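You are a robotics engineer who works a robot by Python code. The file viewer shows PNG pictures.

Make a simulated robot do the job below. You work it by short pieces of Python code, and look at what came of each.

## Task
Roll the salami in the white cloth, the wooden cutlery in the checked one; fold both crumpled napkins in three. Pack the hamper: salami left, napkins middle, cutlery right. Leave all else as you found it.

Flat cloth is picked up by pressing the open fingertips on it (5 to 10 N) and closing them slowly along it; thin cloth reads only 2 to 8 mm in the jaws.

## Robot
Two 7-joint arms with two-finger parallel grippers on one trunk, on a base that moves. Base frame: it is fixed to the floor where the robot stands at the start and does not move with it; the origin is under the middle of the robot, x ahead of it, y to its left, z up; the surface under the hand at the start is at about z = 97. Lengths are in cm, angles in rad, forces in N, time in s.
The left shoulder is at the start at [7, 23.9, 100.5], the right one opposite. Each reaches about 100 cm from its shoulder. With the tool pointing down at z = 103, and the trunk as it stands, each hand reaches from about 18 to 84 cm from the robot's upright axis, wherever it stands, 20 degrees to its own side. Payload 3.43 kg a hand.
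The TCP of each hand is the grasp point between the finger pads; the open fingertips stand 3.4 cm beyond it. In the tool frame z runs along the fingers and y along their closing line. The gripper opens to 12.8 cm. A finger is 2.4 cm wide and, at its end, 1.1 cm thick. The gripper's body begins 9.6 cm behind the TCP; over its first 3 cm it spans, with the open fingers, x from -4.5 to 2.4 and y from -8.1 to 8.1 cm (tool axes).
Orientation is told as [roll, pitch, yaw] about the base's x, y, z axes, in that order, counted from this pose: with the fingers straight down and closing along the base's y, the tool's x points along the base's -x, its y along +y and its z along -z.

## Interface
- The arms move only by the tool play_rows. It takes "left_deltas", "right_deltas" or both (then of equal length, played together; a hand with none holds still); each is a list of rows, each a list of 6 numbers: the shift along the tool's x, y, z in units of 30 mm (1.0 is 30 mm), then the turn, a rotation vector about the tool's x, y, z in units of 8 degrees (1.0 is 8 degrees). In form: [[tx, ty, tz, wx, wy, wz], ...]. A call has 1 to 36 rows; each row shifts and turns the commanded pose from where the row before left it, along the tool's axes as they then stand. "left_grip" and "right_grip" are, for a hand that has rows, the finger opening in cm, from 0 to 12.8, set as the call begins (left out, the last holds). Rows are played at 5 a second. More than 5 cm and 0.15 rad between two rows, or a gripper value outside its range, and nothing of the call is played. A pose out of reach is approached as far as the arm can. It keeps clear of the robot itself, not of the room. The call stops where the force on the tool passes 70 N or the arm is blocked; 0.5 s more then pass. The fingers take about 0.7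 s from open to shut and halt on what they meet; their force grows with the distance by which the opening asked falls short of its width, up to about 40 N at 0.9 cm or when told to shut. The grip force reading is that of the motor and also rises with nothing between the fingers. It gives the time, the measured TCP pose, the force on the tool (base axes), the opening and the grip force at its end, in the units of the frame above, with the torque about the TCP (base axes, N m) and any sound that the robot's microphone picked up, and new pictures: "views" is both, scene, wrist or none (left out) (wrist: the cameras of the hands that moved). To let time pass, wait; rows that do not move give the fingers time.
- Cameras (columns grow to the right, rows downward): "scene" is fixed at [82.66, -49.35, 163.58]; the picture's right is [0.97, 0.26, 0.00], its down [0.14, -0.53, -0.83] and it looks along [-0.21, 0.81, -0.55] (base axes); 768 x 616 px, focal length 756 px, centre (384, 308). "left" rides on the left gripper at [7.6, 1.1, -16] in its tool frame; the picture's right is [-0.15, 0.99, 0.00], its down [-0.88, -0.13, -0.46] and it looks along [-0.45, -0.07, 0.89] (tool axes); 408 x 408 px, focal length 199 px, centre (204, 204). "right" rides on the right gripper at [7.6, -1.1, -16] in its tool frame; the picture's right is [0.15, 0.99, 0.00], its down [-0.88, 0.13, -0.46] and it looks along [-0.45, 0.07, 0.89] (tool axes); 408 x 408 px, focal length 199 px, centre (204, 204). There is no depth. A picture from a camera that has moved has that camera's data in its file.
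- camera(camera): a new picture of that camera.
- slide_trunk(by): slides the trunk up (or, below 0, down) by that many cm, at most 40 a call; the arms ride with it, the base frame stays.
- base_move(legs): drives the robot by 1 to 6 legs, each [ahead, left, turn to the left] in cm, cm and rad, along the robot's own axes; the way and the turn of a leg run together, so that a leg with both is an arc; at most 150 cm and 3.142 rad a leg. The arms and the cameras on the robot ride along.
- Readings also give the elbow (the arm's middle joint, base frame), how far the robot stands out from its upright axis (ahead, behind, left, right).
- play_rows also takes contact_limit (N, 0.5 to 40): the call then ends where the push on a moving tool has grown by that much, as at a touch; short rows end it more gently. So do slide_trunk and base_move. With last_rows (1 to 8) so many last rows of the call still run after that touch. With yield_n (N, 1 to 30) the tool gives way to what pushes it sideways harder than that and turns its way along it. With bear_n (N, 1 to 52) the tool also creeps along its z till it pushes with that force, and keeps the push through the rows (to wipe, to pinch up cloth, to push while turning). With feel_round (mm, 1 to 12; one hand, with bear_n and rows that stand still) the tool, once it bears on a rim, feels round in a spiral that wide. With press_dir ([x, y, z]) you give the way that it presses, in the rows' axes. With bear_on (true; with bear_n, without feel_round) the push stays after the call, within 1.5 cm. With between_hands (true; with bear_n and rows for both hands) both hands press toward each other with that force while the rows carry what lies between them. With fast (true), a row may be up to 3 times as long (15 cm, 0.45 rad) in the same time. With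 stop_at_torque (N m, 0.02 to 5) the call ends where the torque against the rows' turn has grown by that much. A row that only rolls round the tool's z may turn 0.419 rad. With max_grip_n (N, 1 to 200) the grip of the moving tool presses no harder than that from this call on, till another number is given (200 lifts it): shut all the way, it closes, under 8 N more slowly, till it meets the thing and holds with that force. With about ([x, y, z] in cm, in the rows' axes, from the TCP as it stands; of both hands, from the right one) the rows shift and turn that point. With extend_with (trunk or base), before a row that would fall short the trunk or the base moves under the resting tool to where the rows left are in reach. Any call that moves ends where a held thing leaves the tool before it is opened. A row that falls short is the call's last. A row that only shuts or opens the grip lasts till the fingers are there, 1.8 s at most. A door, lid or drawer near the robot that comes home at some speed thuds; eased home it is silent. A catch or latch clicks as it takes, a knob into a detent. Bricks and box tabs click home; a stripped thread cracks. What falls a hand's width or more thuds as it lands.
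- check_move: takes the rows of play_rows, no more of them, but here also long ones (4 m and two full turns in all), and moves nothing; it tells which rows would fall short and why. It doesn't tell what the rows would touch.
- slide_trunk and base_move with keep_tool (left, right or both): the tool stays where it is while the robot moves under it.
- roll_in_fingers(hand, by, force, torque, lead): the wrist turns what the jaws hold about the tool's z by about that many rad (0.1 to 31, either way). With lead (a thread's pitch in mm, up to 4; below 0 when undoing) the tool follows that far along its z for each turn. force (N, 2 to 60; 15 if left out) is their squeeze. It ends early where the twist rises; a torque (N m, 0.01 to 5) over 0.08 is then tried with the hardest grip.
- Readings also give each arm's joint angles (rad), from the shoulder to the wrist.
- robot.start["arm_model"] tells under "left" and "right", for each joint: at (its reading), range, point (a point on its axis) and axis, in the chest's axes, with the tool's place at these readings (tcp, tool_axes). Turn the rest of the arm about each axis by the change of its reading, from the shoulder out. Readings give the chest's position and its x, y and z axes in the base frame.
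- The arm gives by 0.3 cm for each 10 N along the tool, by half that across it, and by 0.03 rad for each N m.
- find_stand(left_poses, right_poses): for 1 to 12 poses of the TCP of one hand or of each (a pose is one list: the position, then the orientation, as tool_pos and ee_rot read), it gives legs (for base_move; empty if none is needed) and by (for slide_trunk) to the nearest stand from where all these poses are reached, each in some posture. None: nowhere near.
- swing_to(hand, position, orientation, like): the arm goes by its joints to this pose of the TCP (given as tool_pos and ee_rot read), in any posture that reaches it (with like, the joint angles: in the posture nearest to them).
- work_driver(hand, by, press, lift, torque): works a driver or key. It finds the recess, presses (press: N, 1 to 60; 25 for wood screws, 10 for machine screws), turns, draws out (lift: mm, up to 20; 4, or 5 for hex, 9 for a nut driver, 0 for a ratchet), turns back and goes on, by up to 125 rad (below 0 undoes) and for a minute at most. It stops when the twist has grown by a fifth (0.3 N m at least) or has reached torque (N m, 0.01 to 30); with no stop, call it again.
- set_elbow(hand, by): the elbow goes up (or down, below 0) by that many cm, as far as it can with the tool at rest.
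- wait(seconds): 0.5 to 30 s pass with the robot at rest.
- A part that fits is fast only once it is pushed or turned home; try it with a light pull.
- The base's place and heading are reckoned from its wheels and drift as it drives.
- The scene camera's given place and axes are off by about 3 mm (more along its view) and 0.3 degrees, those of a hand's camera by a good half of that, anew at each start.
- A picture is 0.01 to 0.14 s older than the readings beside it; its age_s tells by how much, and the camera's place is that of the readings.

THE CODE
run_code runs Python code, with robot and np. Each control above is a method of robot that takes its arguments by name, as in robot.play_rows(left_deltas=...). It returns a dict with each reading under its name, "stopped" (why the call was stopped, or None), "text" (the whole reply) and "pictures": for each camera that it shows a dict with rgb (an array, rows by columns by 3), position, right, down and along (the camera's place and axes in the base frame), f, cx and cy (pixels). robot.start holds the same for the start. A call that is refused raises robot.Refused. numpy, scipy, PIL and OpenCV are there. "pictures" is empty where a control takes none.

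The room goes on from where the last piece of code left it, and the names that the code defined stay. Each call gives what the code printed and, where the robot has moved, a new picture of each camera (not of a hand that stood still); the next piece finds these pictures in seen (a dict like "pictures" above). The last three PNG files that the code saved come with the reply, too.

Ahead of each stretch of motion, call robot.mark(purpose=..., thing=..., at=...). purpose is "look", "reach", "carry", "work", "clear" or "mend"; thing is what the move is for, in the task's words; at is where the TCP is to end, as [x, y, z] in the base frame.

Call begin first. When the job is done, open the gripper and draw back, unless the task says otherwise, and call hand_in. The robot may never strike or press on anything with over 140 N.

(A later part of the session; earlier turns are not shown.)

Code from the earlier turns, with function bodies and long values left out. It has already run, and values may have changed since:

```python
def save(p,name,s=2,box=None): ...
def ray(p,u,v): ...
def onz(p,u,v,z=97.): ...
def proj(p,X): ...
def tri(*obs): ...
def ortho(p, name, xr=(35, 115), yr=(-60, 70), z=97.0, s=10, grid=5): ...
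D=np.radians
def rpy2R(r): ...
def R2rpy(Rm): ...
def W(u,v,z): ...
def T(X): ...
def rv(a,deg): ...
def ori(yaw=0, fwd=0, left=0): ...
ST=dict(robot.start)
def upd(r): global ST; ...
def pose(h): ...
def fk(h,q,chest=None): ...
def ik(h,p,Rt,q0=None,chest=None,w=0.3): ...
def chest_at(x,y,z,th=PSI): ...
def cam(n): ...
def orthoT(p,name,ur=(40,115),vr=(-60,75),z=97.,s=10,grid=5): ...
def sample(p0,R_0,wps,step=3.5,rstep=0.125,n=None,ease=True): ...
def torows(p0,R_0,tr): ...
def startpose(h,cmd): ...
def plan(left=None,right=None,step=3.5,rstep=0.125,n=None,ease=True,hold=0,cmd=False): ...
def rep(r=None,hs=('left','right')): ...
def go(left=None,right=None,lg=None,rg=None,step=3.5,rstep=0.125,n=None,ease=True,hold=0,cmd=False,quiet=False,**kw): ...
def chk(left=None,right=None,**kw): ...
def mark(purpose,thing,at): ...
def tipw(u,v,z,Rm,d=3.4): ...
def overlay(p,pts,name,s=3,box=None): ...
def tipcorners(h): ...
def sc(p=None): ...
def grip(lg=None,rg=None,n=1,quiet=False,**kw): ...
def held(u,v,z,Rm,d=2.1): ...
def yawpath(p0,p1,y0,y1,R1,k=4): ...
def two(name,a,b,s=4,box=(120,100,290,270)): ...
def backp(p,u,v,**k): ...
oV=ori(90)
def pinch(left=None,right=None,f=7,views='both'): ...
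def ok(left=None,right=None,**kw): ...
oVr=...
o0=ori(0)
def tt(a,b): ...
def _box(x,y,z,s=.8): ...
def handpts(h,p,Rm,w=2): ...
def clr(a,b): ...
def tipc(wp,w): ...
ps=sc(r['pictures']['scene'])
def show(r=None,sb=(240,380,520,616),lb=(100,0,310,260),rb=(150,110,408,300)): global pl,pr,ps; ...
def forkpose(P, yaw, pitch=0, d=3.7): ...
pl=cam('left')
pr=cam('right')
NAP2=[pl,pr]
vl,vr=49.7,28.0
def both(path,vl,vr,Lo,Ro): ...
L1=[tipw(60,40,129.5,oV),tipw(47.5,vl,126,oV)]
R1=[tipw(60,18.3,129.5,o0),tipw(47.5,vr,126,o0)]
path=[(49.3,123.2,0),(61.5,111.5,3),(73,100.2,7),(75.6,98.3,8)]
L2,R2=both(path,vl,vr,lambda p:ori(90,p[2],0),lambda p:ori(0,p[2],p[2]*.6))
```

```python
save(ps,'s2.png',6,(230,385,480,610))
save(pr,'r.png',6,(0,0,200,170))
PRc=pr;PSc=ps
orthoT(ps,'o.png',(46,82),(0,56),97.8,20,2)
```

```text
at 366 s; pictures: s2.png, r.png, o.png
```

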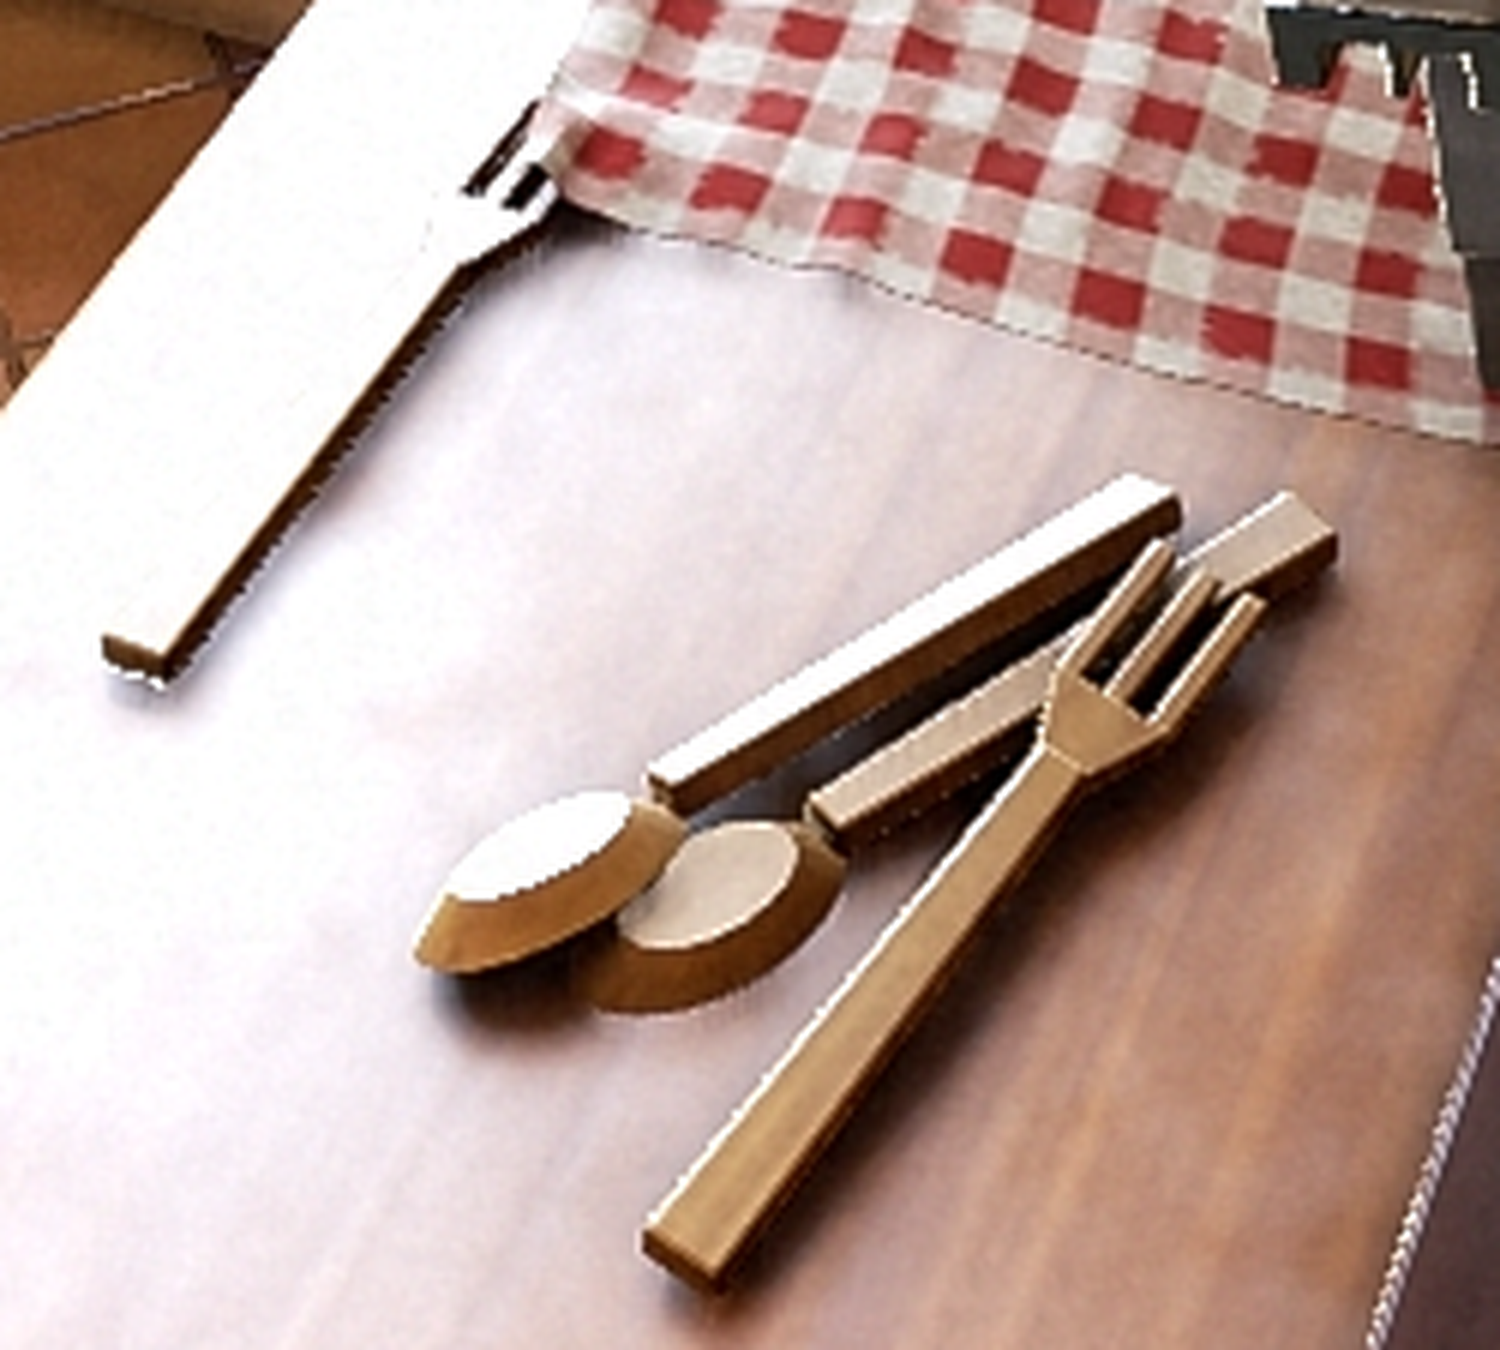

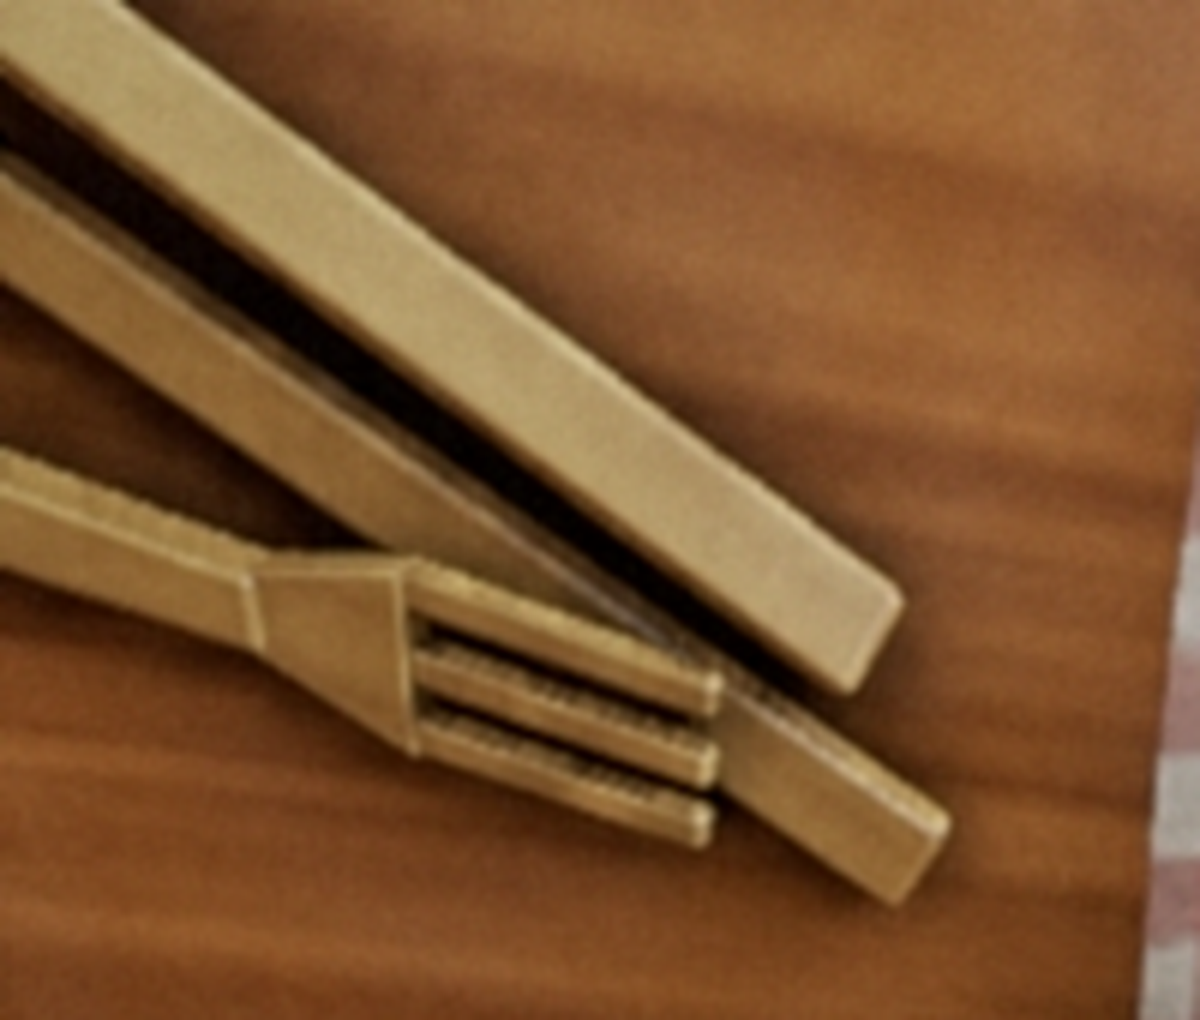

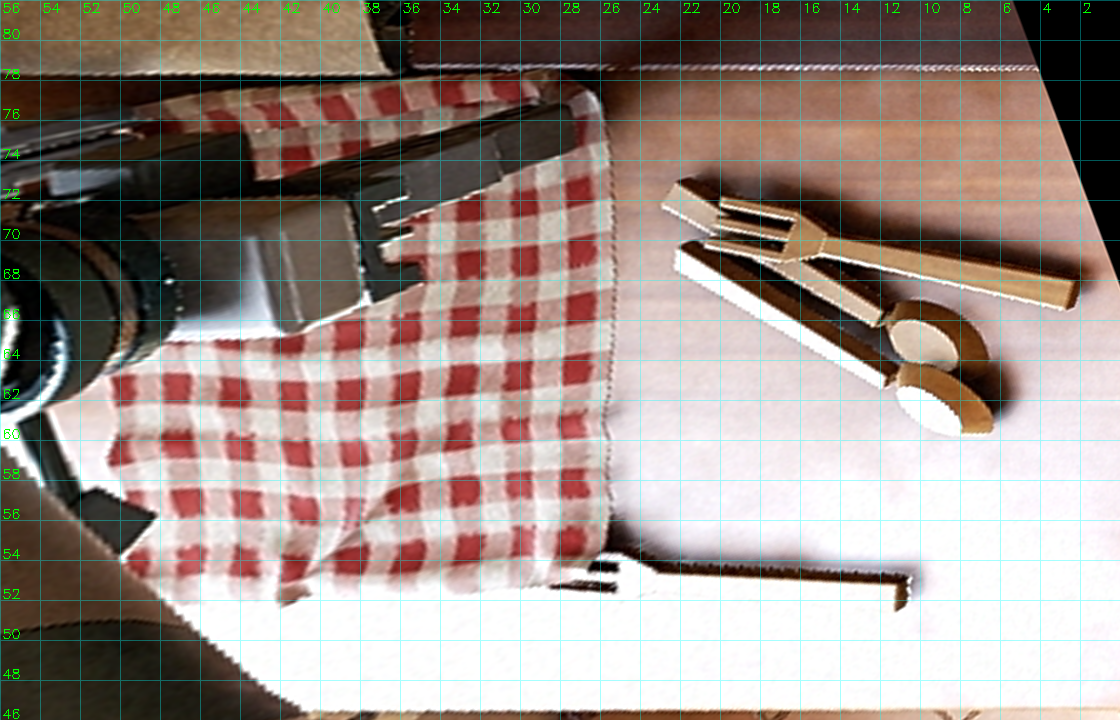

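```python
print('f2 neck',tt((ps,407.5,511.7),(pr,42.5,101.7)),'end',backp(ps,343.8,592.8,z_=97.95))
print('f2 tine',tt((ps,431.5,481),(pr,118.5,126.5)))
print('sU end',tt((ps,422,465.5),(pr,145.3,106.7)),'neck',backp(ps,340,514.2,z_=98.9),backp(ps,340,514.2,z_=98.4))
print('sL end',tt((ps,448.7,470.5),(pr,152.5,144.2)),'neck',backp(ps,367,520,z_=98.2))
print('f1 end',backp(ps,252,492.5,z_=97.9))
orthoT(NAP2[0],'o2.png',(46,76),(0,36),98.1,30,2)
```

```text
f2 neck (array([69.8 , 14.31, 98.34]), 0.15) end [67.29  2.51 97.95]
f2 tine (array([70.92, 19.82, 98.15]), 0.09)
sU end (array([69.05, 22.05, 97.91]), 0.07) neck [63.26 10.94 98.9 ] [63.07 11.34 98.4 ]
sL end (array([72.25, 22.62, 97.67]), 0.05) neck [66.11 11.79 98.2 ]
f1 end [52.11 11.12 97.9 ]
at 366 s; pictures: o2.png
```

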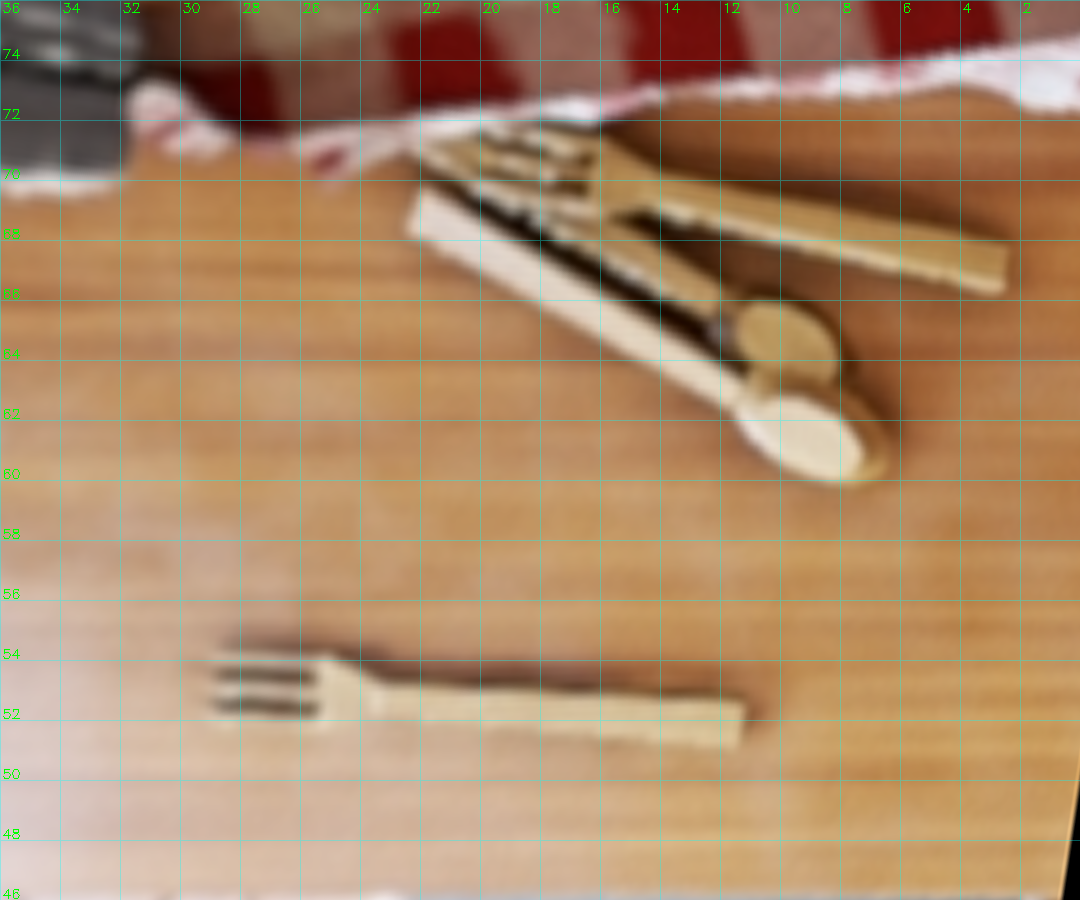

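```python
mark('clear','checked cloth',W(78,50,106))
path=[(77.3,99.9,8)]
L,Rr=both(path,vl,vr,lambda p:ori(90,p[2],0),lambda p:ori(0,p[2],p[2]*.6))
r=go(left=L,right=Rr,step=1.5,quiet=True)
r=grip(lg=1.5,rg=1.5,n=2,quiet=True)
def axo(al): return ori(90-al)
def axd(al): return np.array([np.sin(D(al)),np.cos(D(al)),0])
F2=np.array([67.2,2.5,0])+axd(12)*3.0
L=[tipw(79,vl-.3,102,ori(90,8,2),)+(1.5,),tipw(76,44,106,ori(88,5,0)),tipw(69,14,105.5,axo(10)),tipw(F2[0],F2[1],100.3,axo(12))]
Rr=[tipw(78.8,vr-.3,102,ori(0,10,6))+(1.5,),tipw(73,18,107,ori(-12,6,4)),tipw(57,-7,110,ori(-65)),tipw(51,-14,110,oVr)]
o_,hs=plan(L,Rr);N=len(o_['left_deltas'])
sl=sample(*pose('left'),L,n=N);sr=sample(*pose('right'),Rr,n=N)
print(N,np.round([clr(a_,b_) for a_,b_ in zip(sl,sr)],1),ok(L,Rr))
```

```text
19 [4.6 4.4 4.5 5.  5.6 5.8 5.7 5.6 5.6 5.7 5.8 6.  6.3 6.5 6.8 7.1 7.6 7.9 8.1] True
at 368 s; pictures: scene, right, left
```

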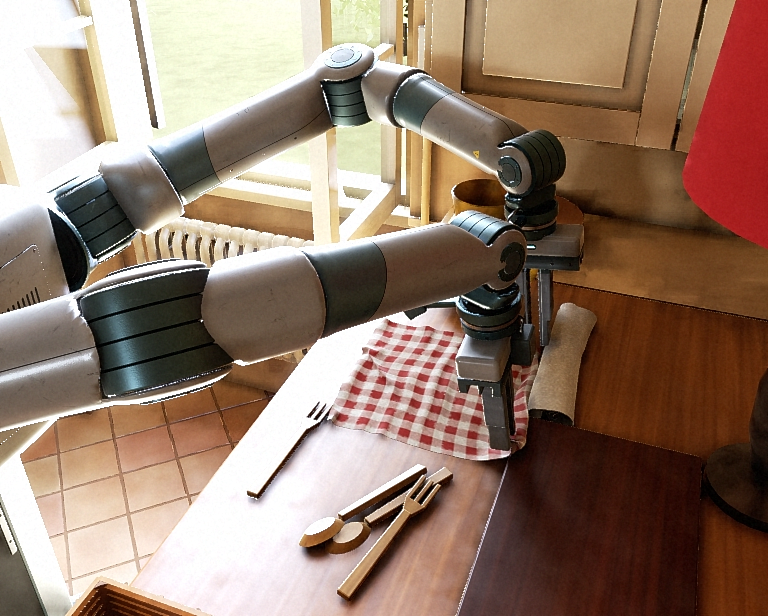

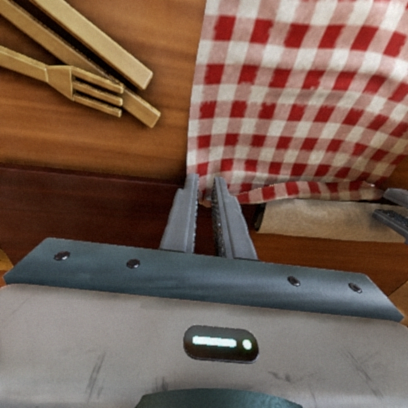

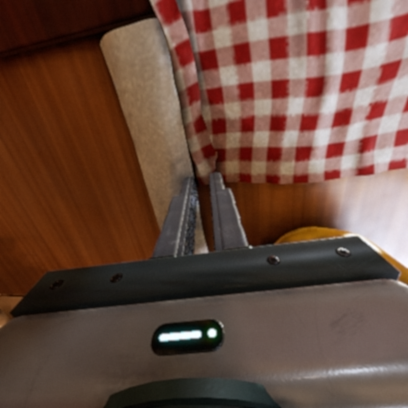

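```python
L[0]=tipw(78.2,vl-.5,102.3,ori(90,8,2))+(1.5,)
mark('mend','wooden fork',tipw(F2[0],F2[1],97.3,axo(12))[0])
if ok(L,Rr): r=go(left=L,right=Rr,lg=2.6,rg=2.8)
show(sb=(230,280,610,616),lb=(110,60,310,260),rb=(0,0,408,260))
overlay(pl,tipc(tipw(F2[0],F2[1],97.8,axo(12)),2.6),'l.png',6,(110,90,310,260))
```

```text
rows 19 t 373.1
left tcp [ 67.95   5.38 103.65] tip [ 67.96   5.4  100.25] z [ 0.  0. -1.] F [-0.04 -1.61 -0.2 ] w 2.57 gf 0.0 q [ 2.04  0.12 -1.95  1.52 -1.08  1.31 -0.54] elb [57.4, 30.0, 134.8]
right tcp [ 51.04 -14.04 113.54] tip [ 51.01 -14.03 110.14] z [-0.01  0.   -1.  ] F [-0.13  0.29  0.3 ] w 2.8 gf 0.1 q [ 2.51  0.81 -2.11  2.21 -0.95  1.41 -0.4 ] elb [30.5, -46.9, 141.2]
  > left joints allow a turn about the tool's z of: [2.443, -4.014]
  > right joints allow a turn about the tool's z of: [3.665, -2.793]
at 373 s; pictures: scene, right, left, s2.png, r.png, l.png
```

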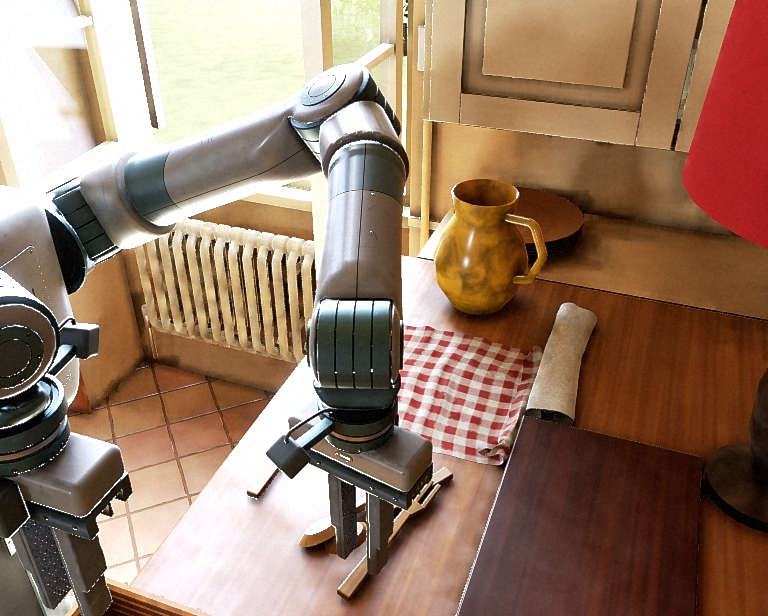

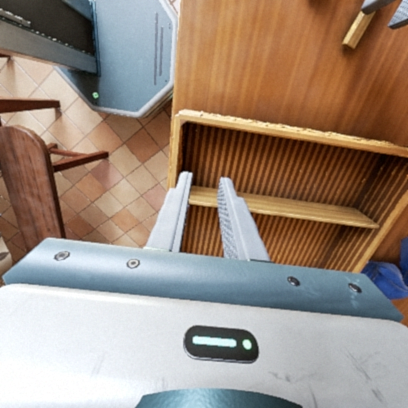

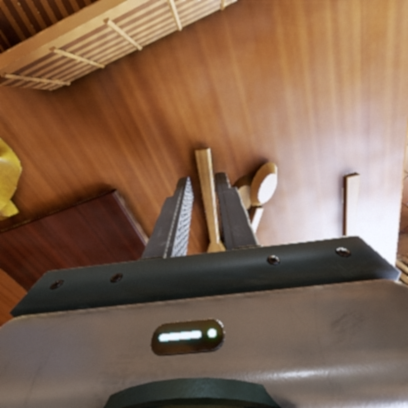

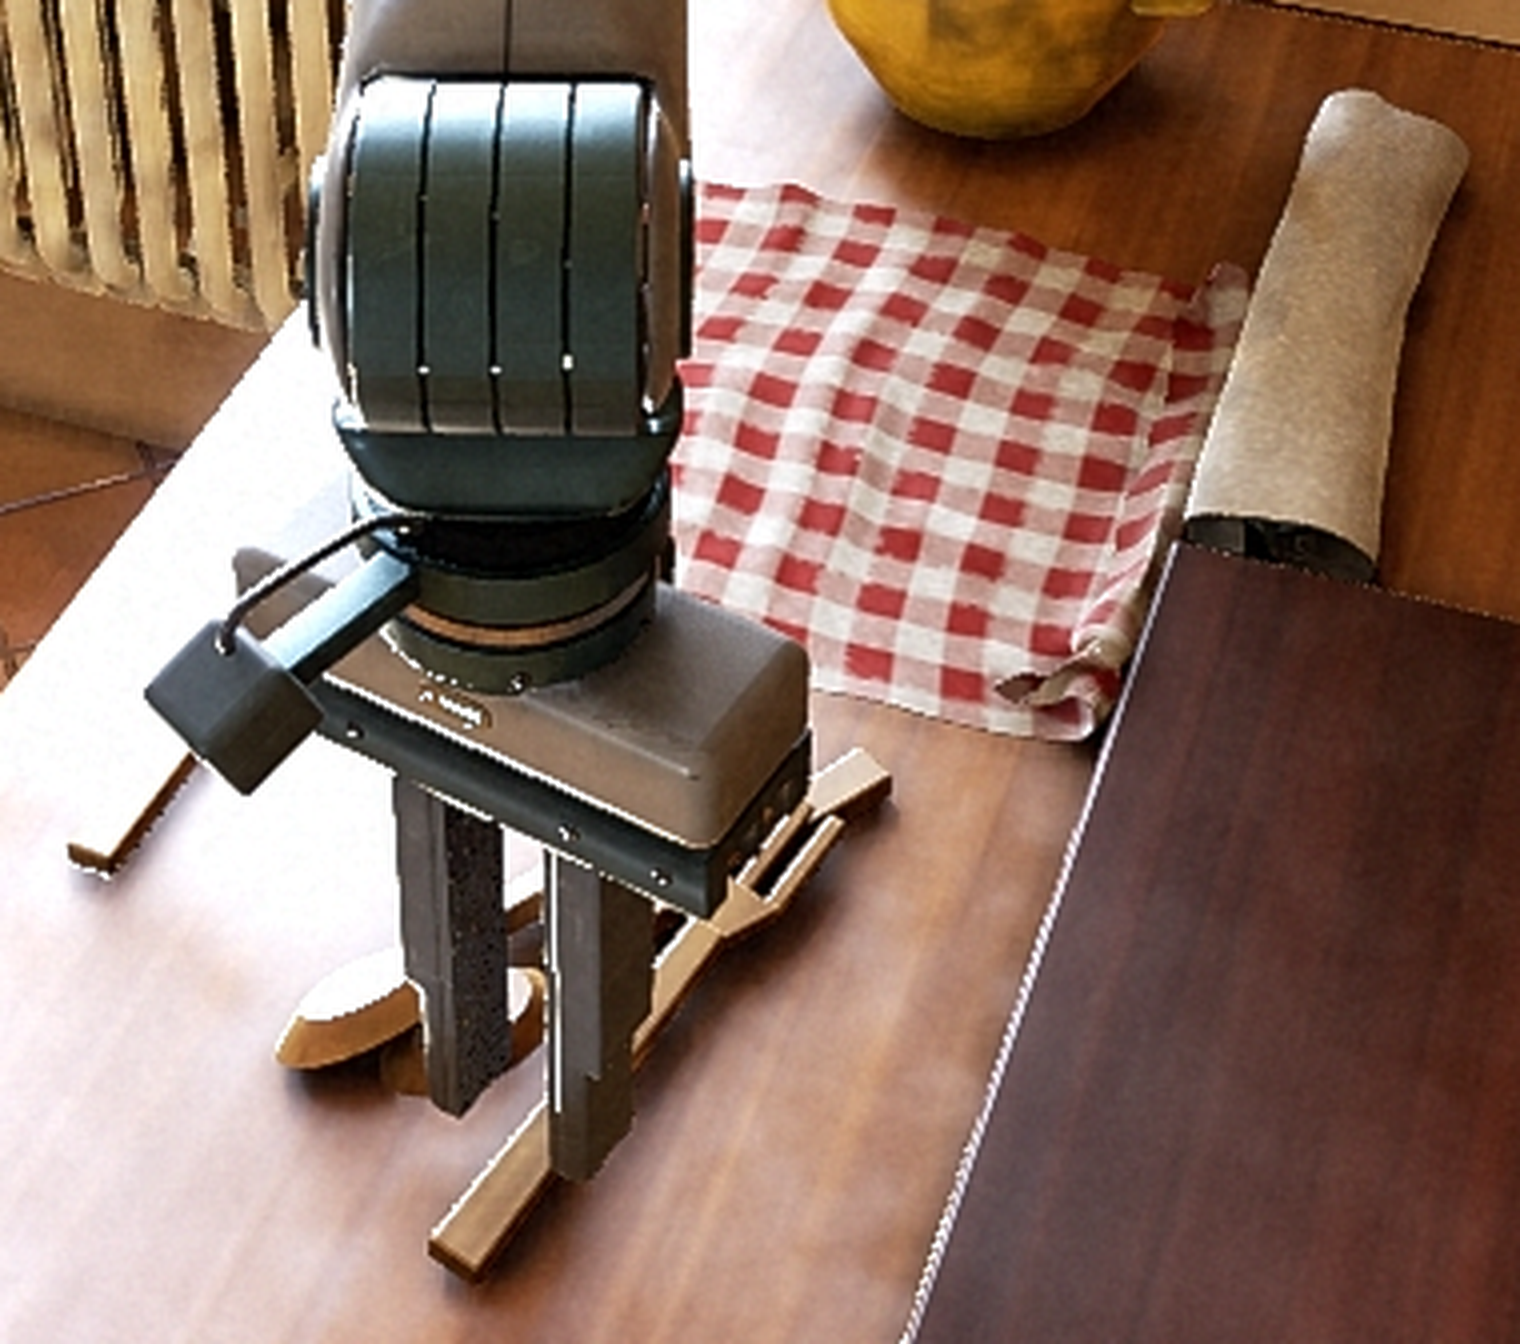

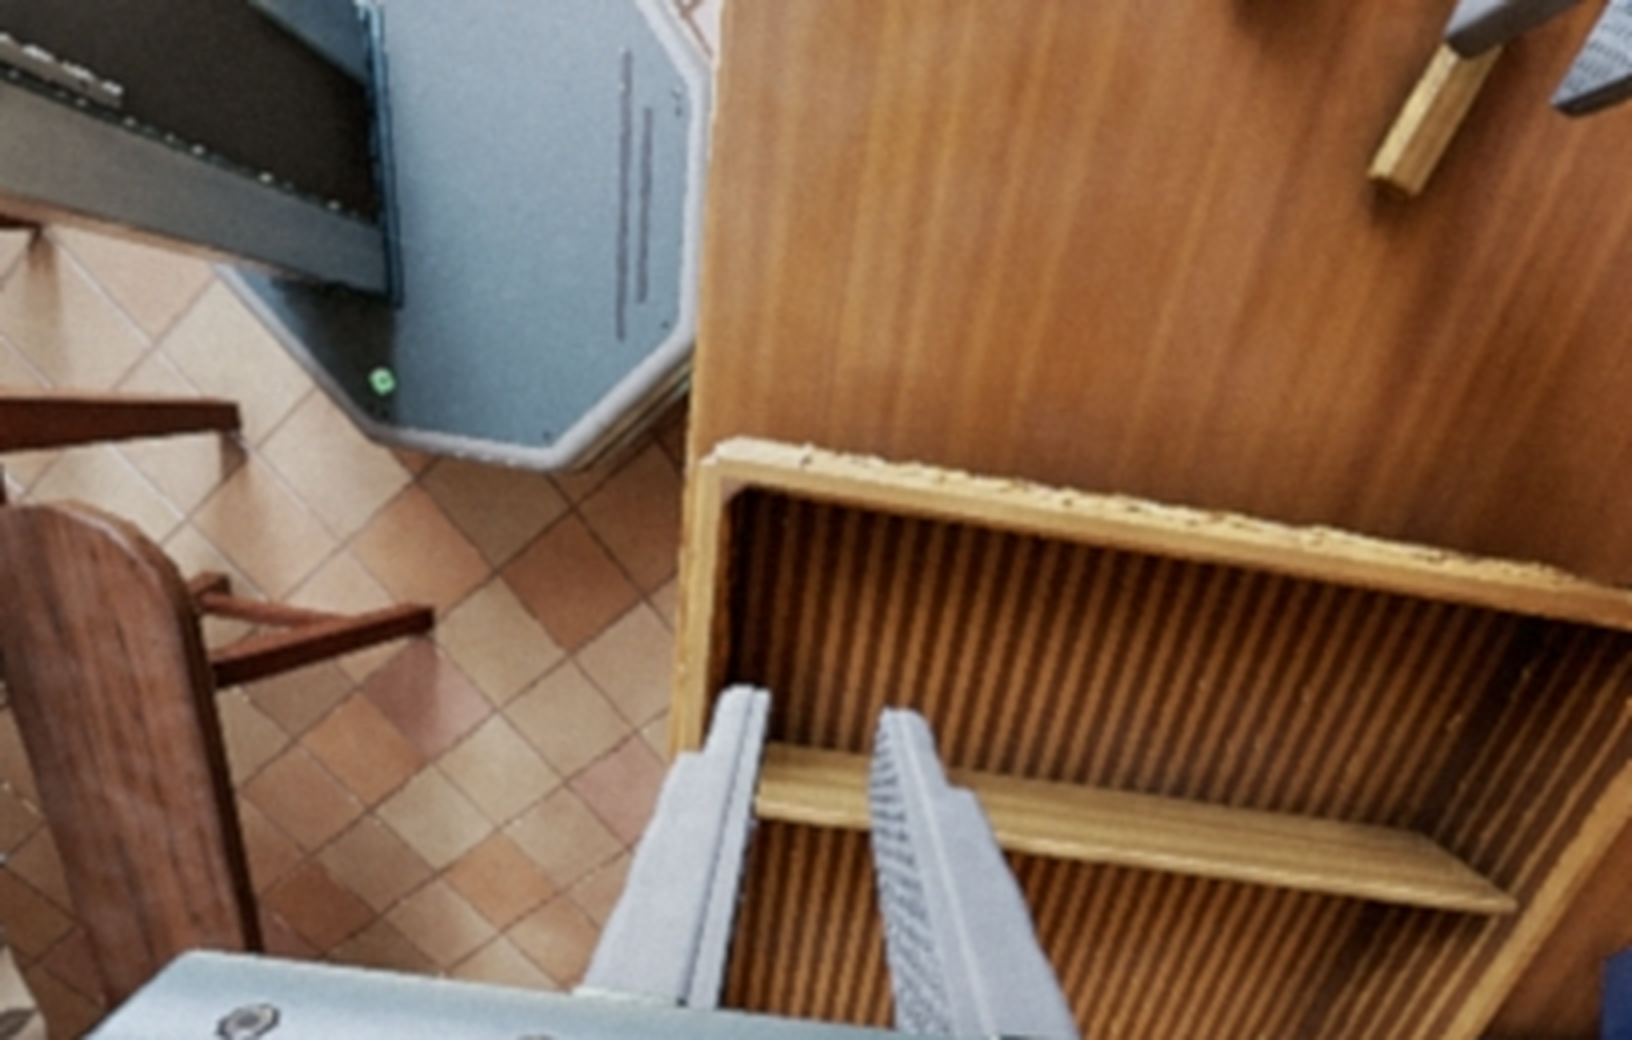

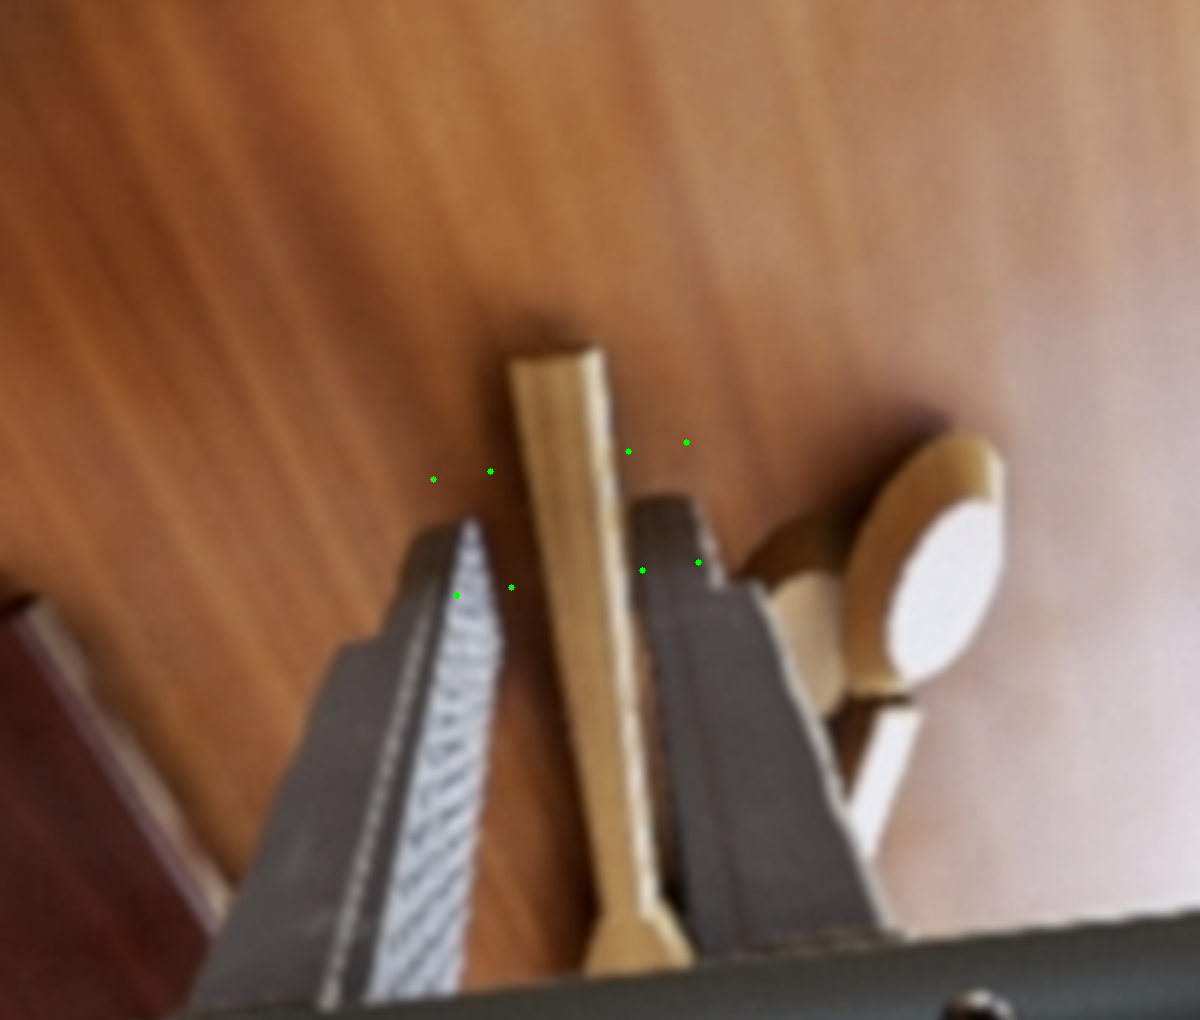

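```python
CHAIR=[pr]
F2=F2+np.array([-.08,0,0])
r=go(left=[tipw(F2[0],F2[1],97.35,axo(12))],step=1.5,quiet=True)
r=grip(lg=0,n=4,max_grip_n=15)
mark('carry','wooden fork',tipw(61.6,32.75,97.6,oV)[0])
if ST['left_gripper_width']>.8:
    r=go(left=[tipw(F2[0],F2[1]+1,101.5,axo(11)),tipw(63,27,102.5,axo(2)),tipw(61.6,32.75,100.3,oV)])
show(sb=(230,280,610,616),lb=(110,60,310,260),rb=(0,0,408,260))
orthoT(pl,'r.png',(46,82),(16,56),97.3,24,2)
```

```text
left tcp [ 67.8    5.49 100.75] tip [67.8   5.47 97.35] z [ 0. -0. -1.] F [ 0.62 -1.14  0.1 ] w 1.42 gf 12.1 q [ 2.    0.13 -1.98  1.55 -1.11  1.26 -0.51] elb [58.0, 30.2, 133.4]
  > left_mean force: [0.16, -0.93, -0.1]
  > right_mean force: [0.02, 0.34, 0.24]
  > left joints allow a turn about the tool's z of: [2.443, -4.014]
rows 11 t 380.8
left tcp [ 61.66  32.84 103.7 ] tip [ 61.65  32.83 100.3 ] z [-0. -0. -1.] F [ 0.42 -1.16  0.  ] w 1.42 gf 12.0 q [ 2.2   0.75 -2.12  2.   -1.19  1.32 -0.49] elb [49.0, 55.9, 134.8]
  > left joints allow a turn about the tool's z of: [2.618, -3.665]
at 381 s; pictures: scene, left, l.png, s2.png, r.png
```

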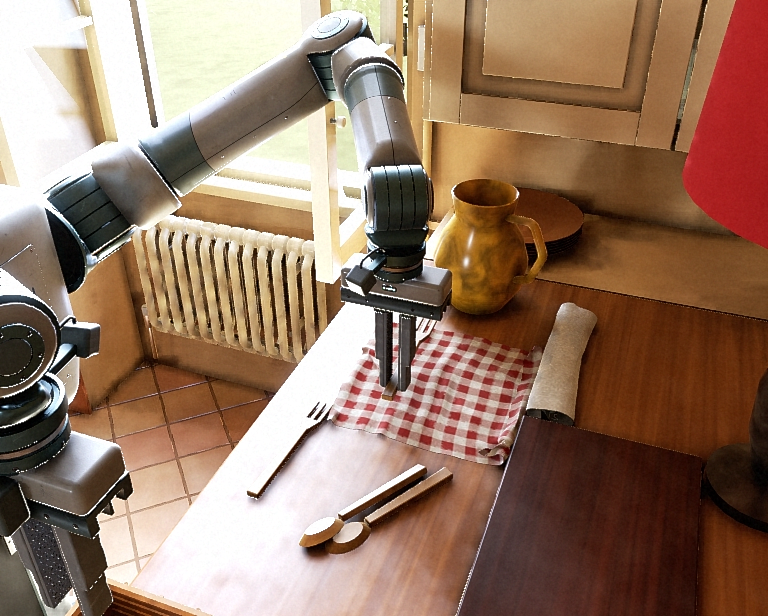

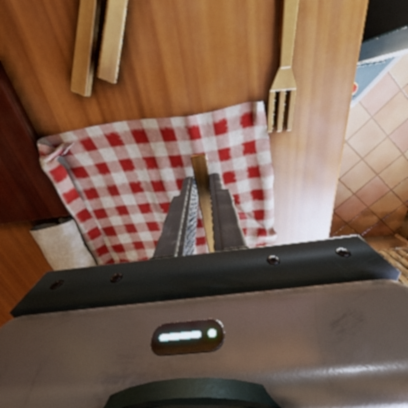

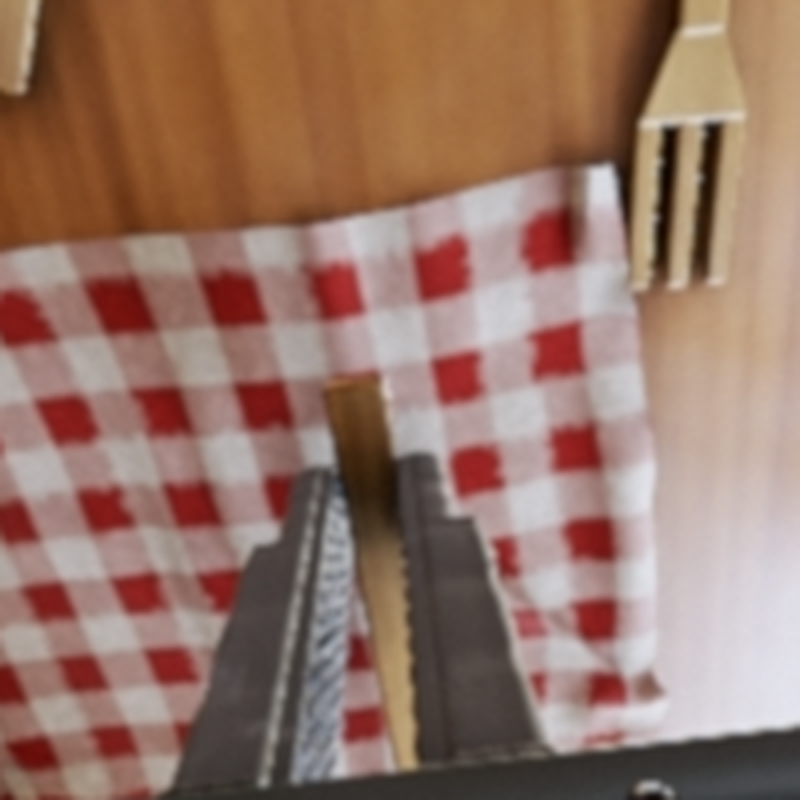

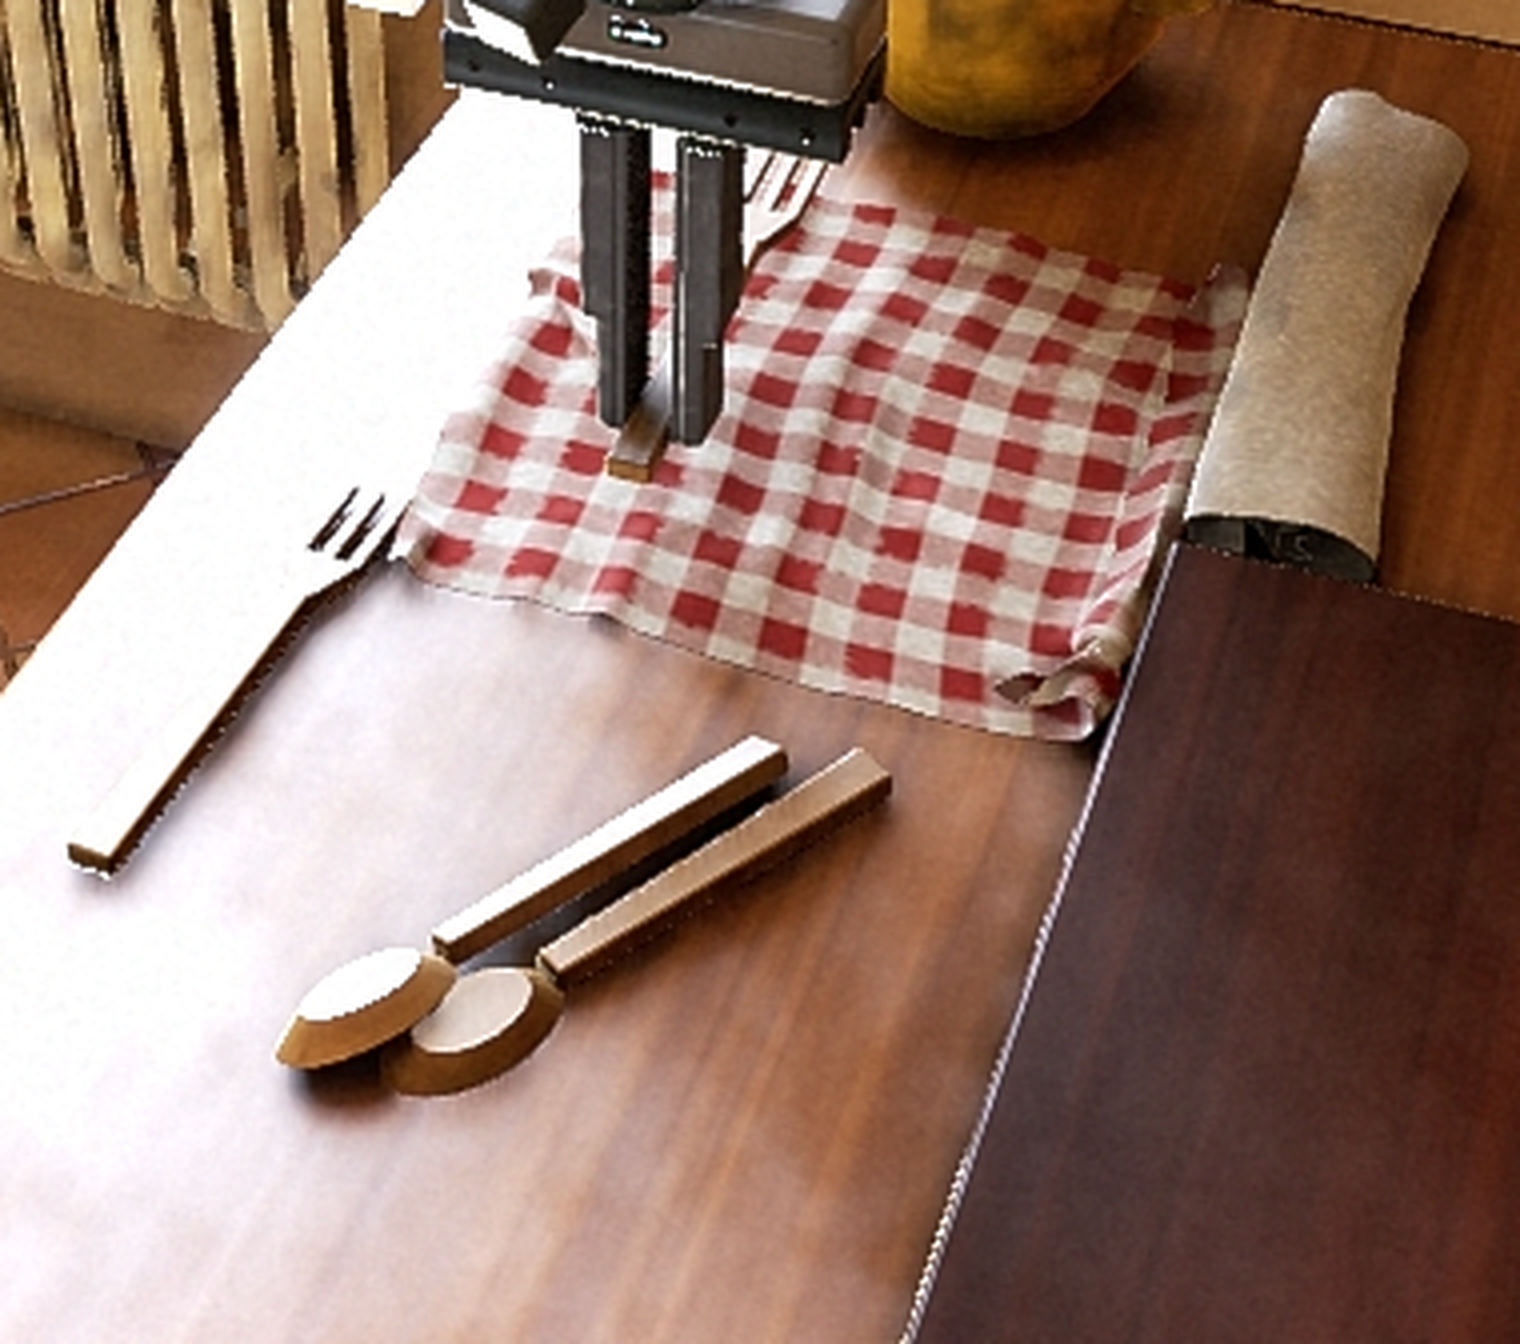

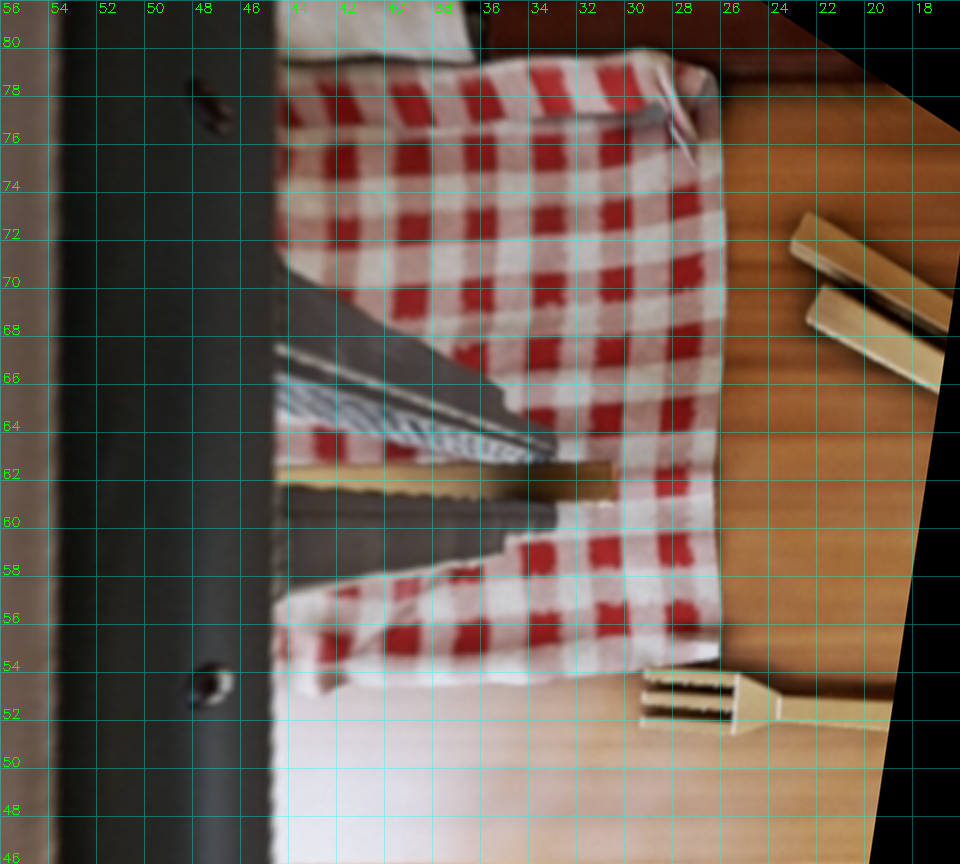

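```python
oP=ori(92)
r=go(left=[tipw(61.8,32.95,97.6,oP)],step=1.5,quiet=True)
r=grip(lg=2.6,n=2,quiet=True)
F1=np.array([52.15,14.3,0])
mark('mend','second wooden fork',tipw(F1[0],F1[1],97.3,axo(3))[0])
r=go(left=[tipw(61.6,32.5,101,oP),tipw(54,18,102.5,axo(2)),tipw(F1[0],F1[1],100,axo(3))])
show(sb=(230,280,610,616))
overlay(pl,tipc(tipw(F1[0],F1[1],97.8,axo(3)),2.6),'l.png',6,(110,90,310,260))
orthoT(ps,'r.png',(46,82),(0,56),97.9,20,2)
```

```text
rows 9 t 386.6
left tcp [ 52.04  14.26 103.3 ] tip [52.05 14.29 99.9 ] z [ 0.    0.01 -1.  ] F [-0.04 -0.61  0.4 ] w 2.62 gf 0.0 q [ 2.22  0.35 -2.    2.17 -1.13  1.13 -0.04] elb [53.2, 40.0, 140.4]
  > left joints allow a turn about the tool's z of: [3.142, -3.665]
at 387 s; pictures: scene, left, s2.png, l.png, r.png
```

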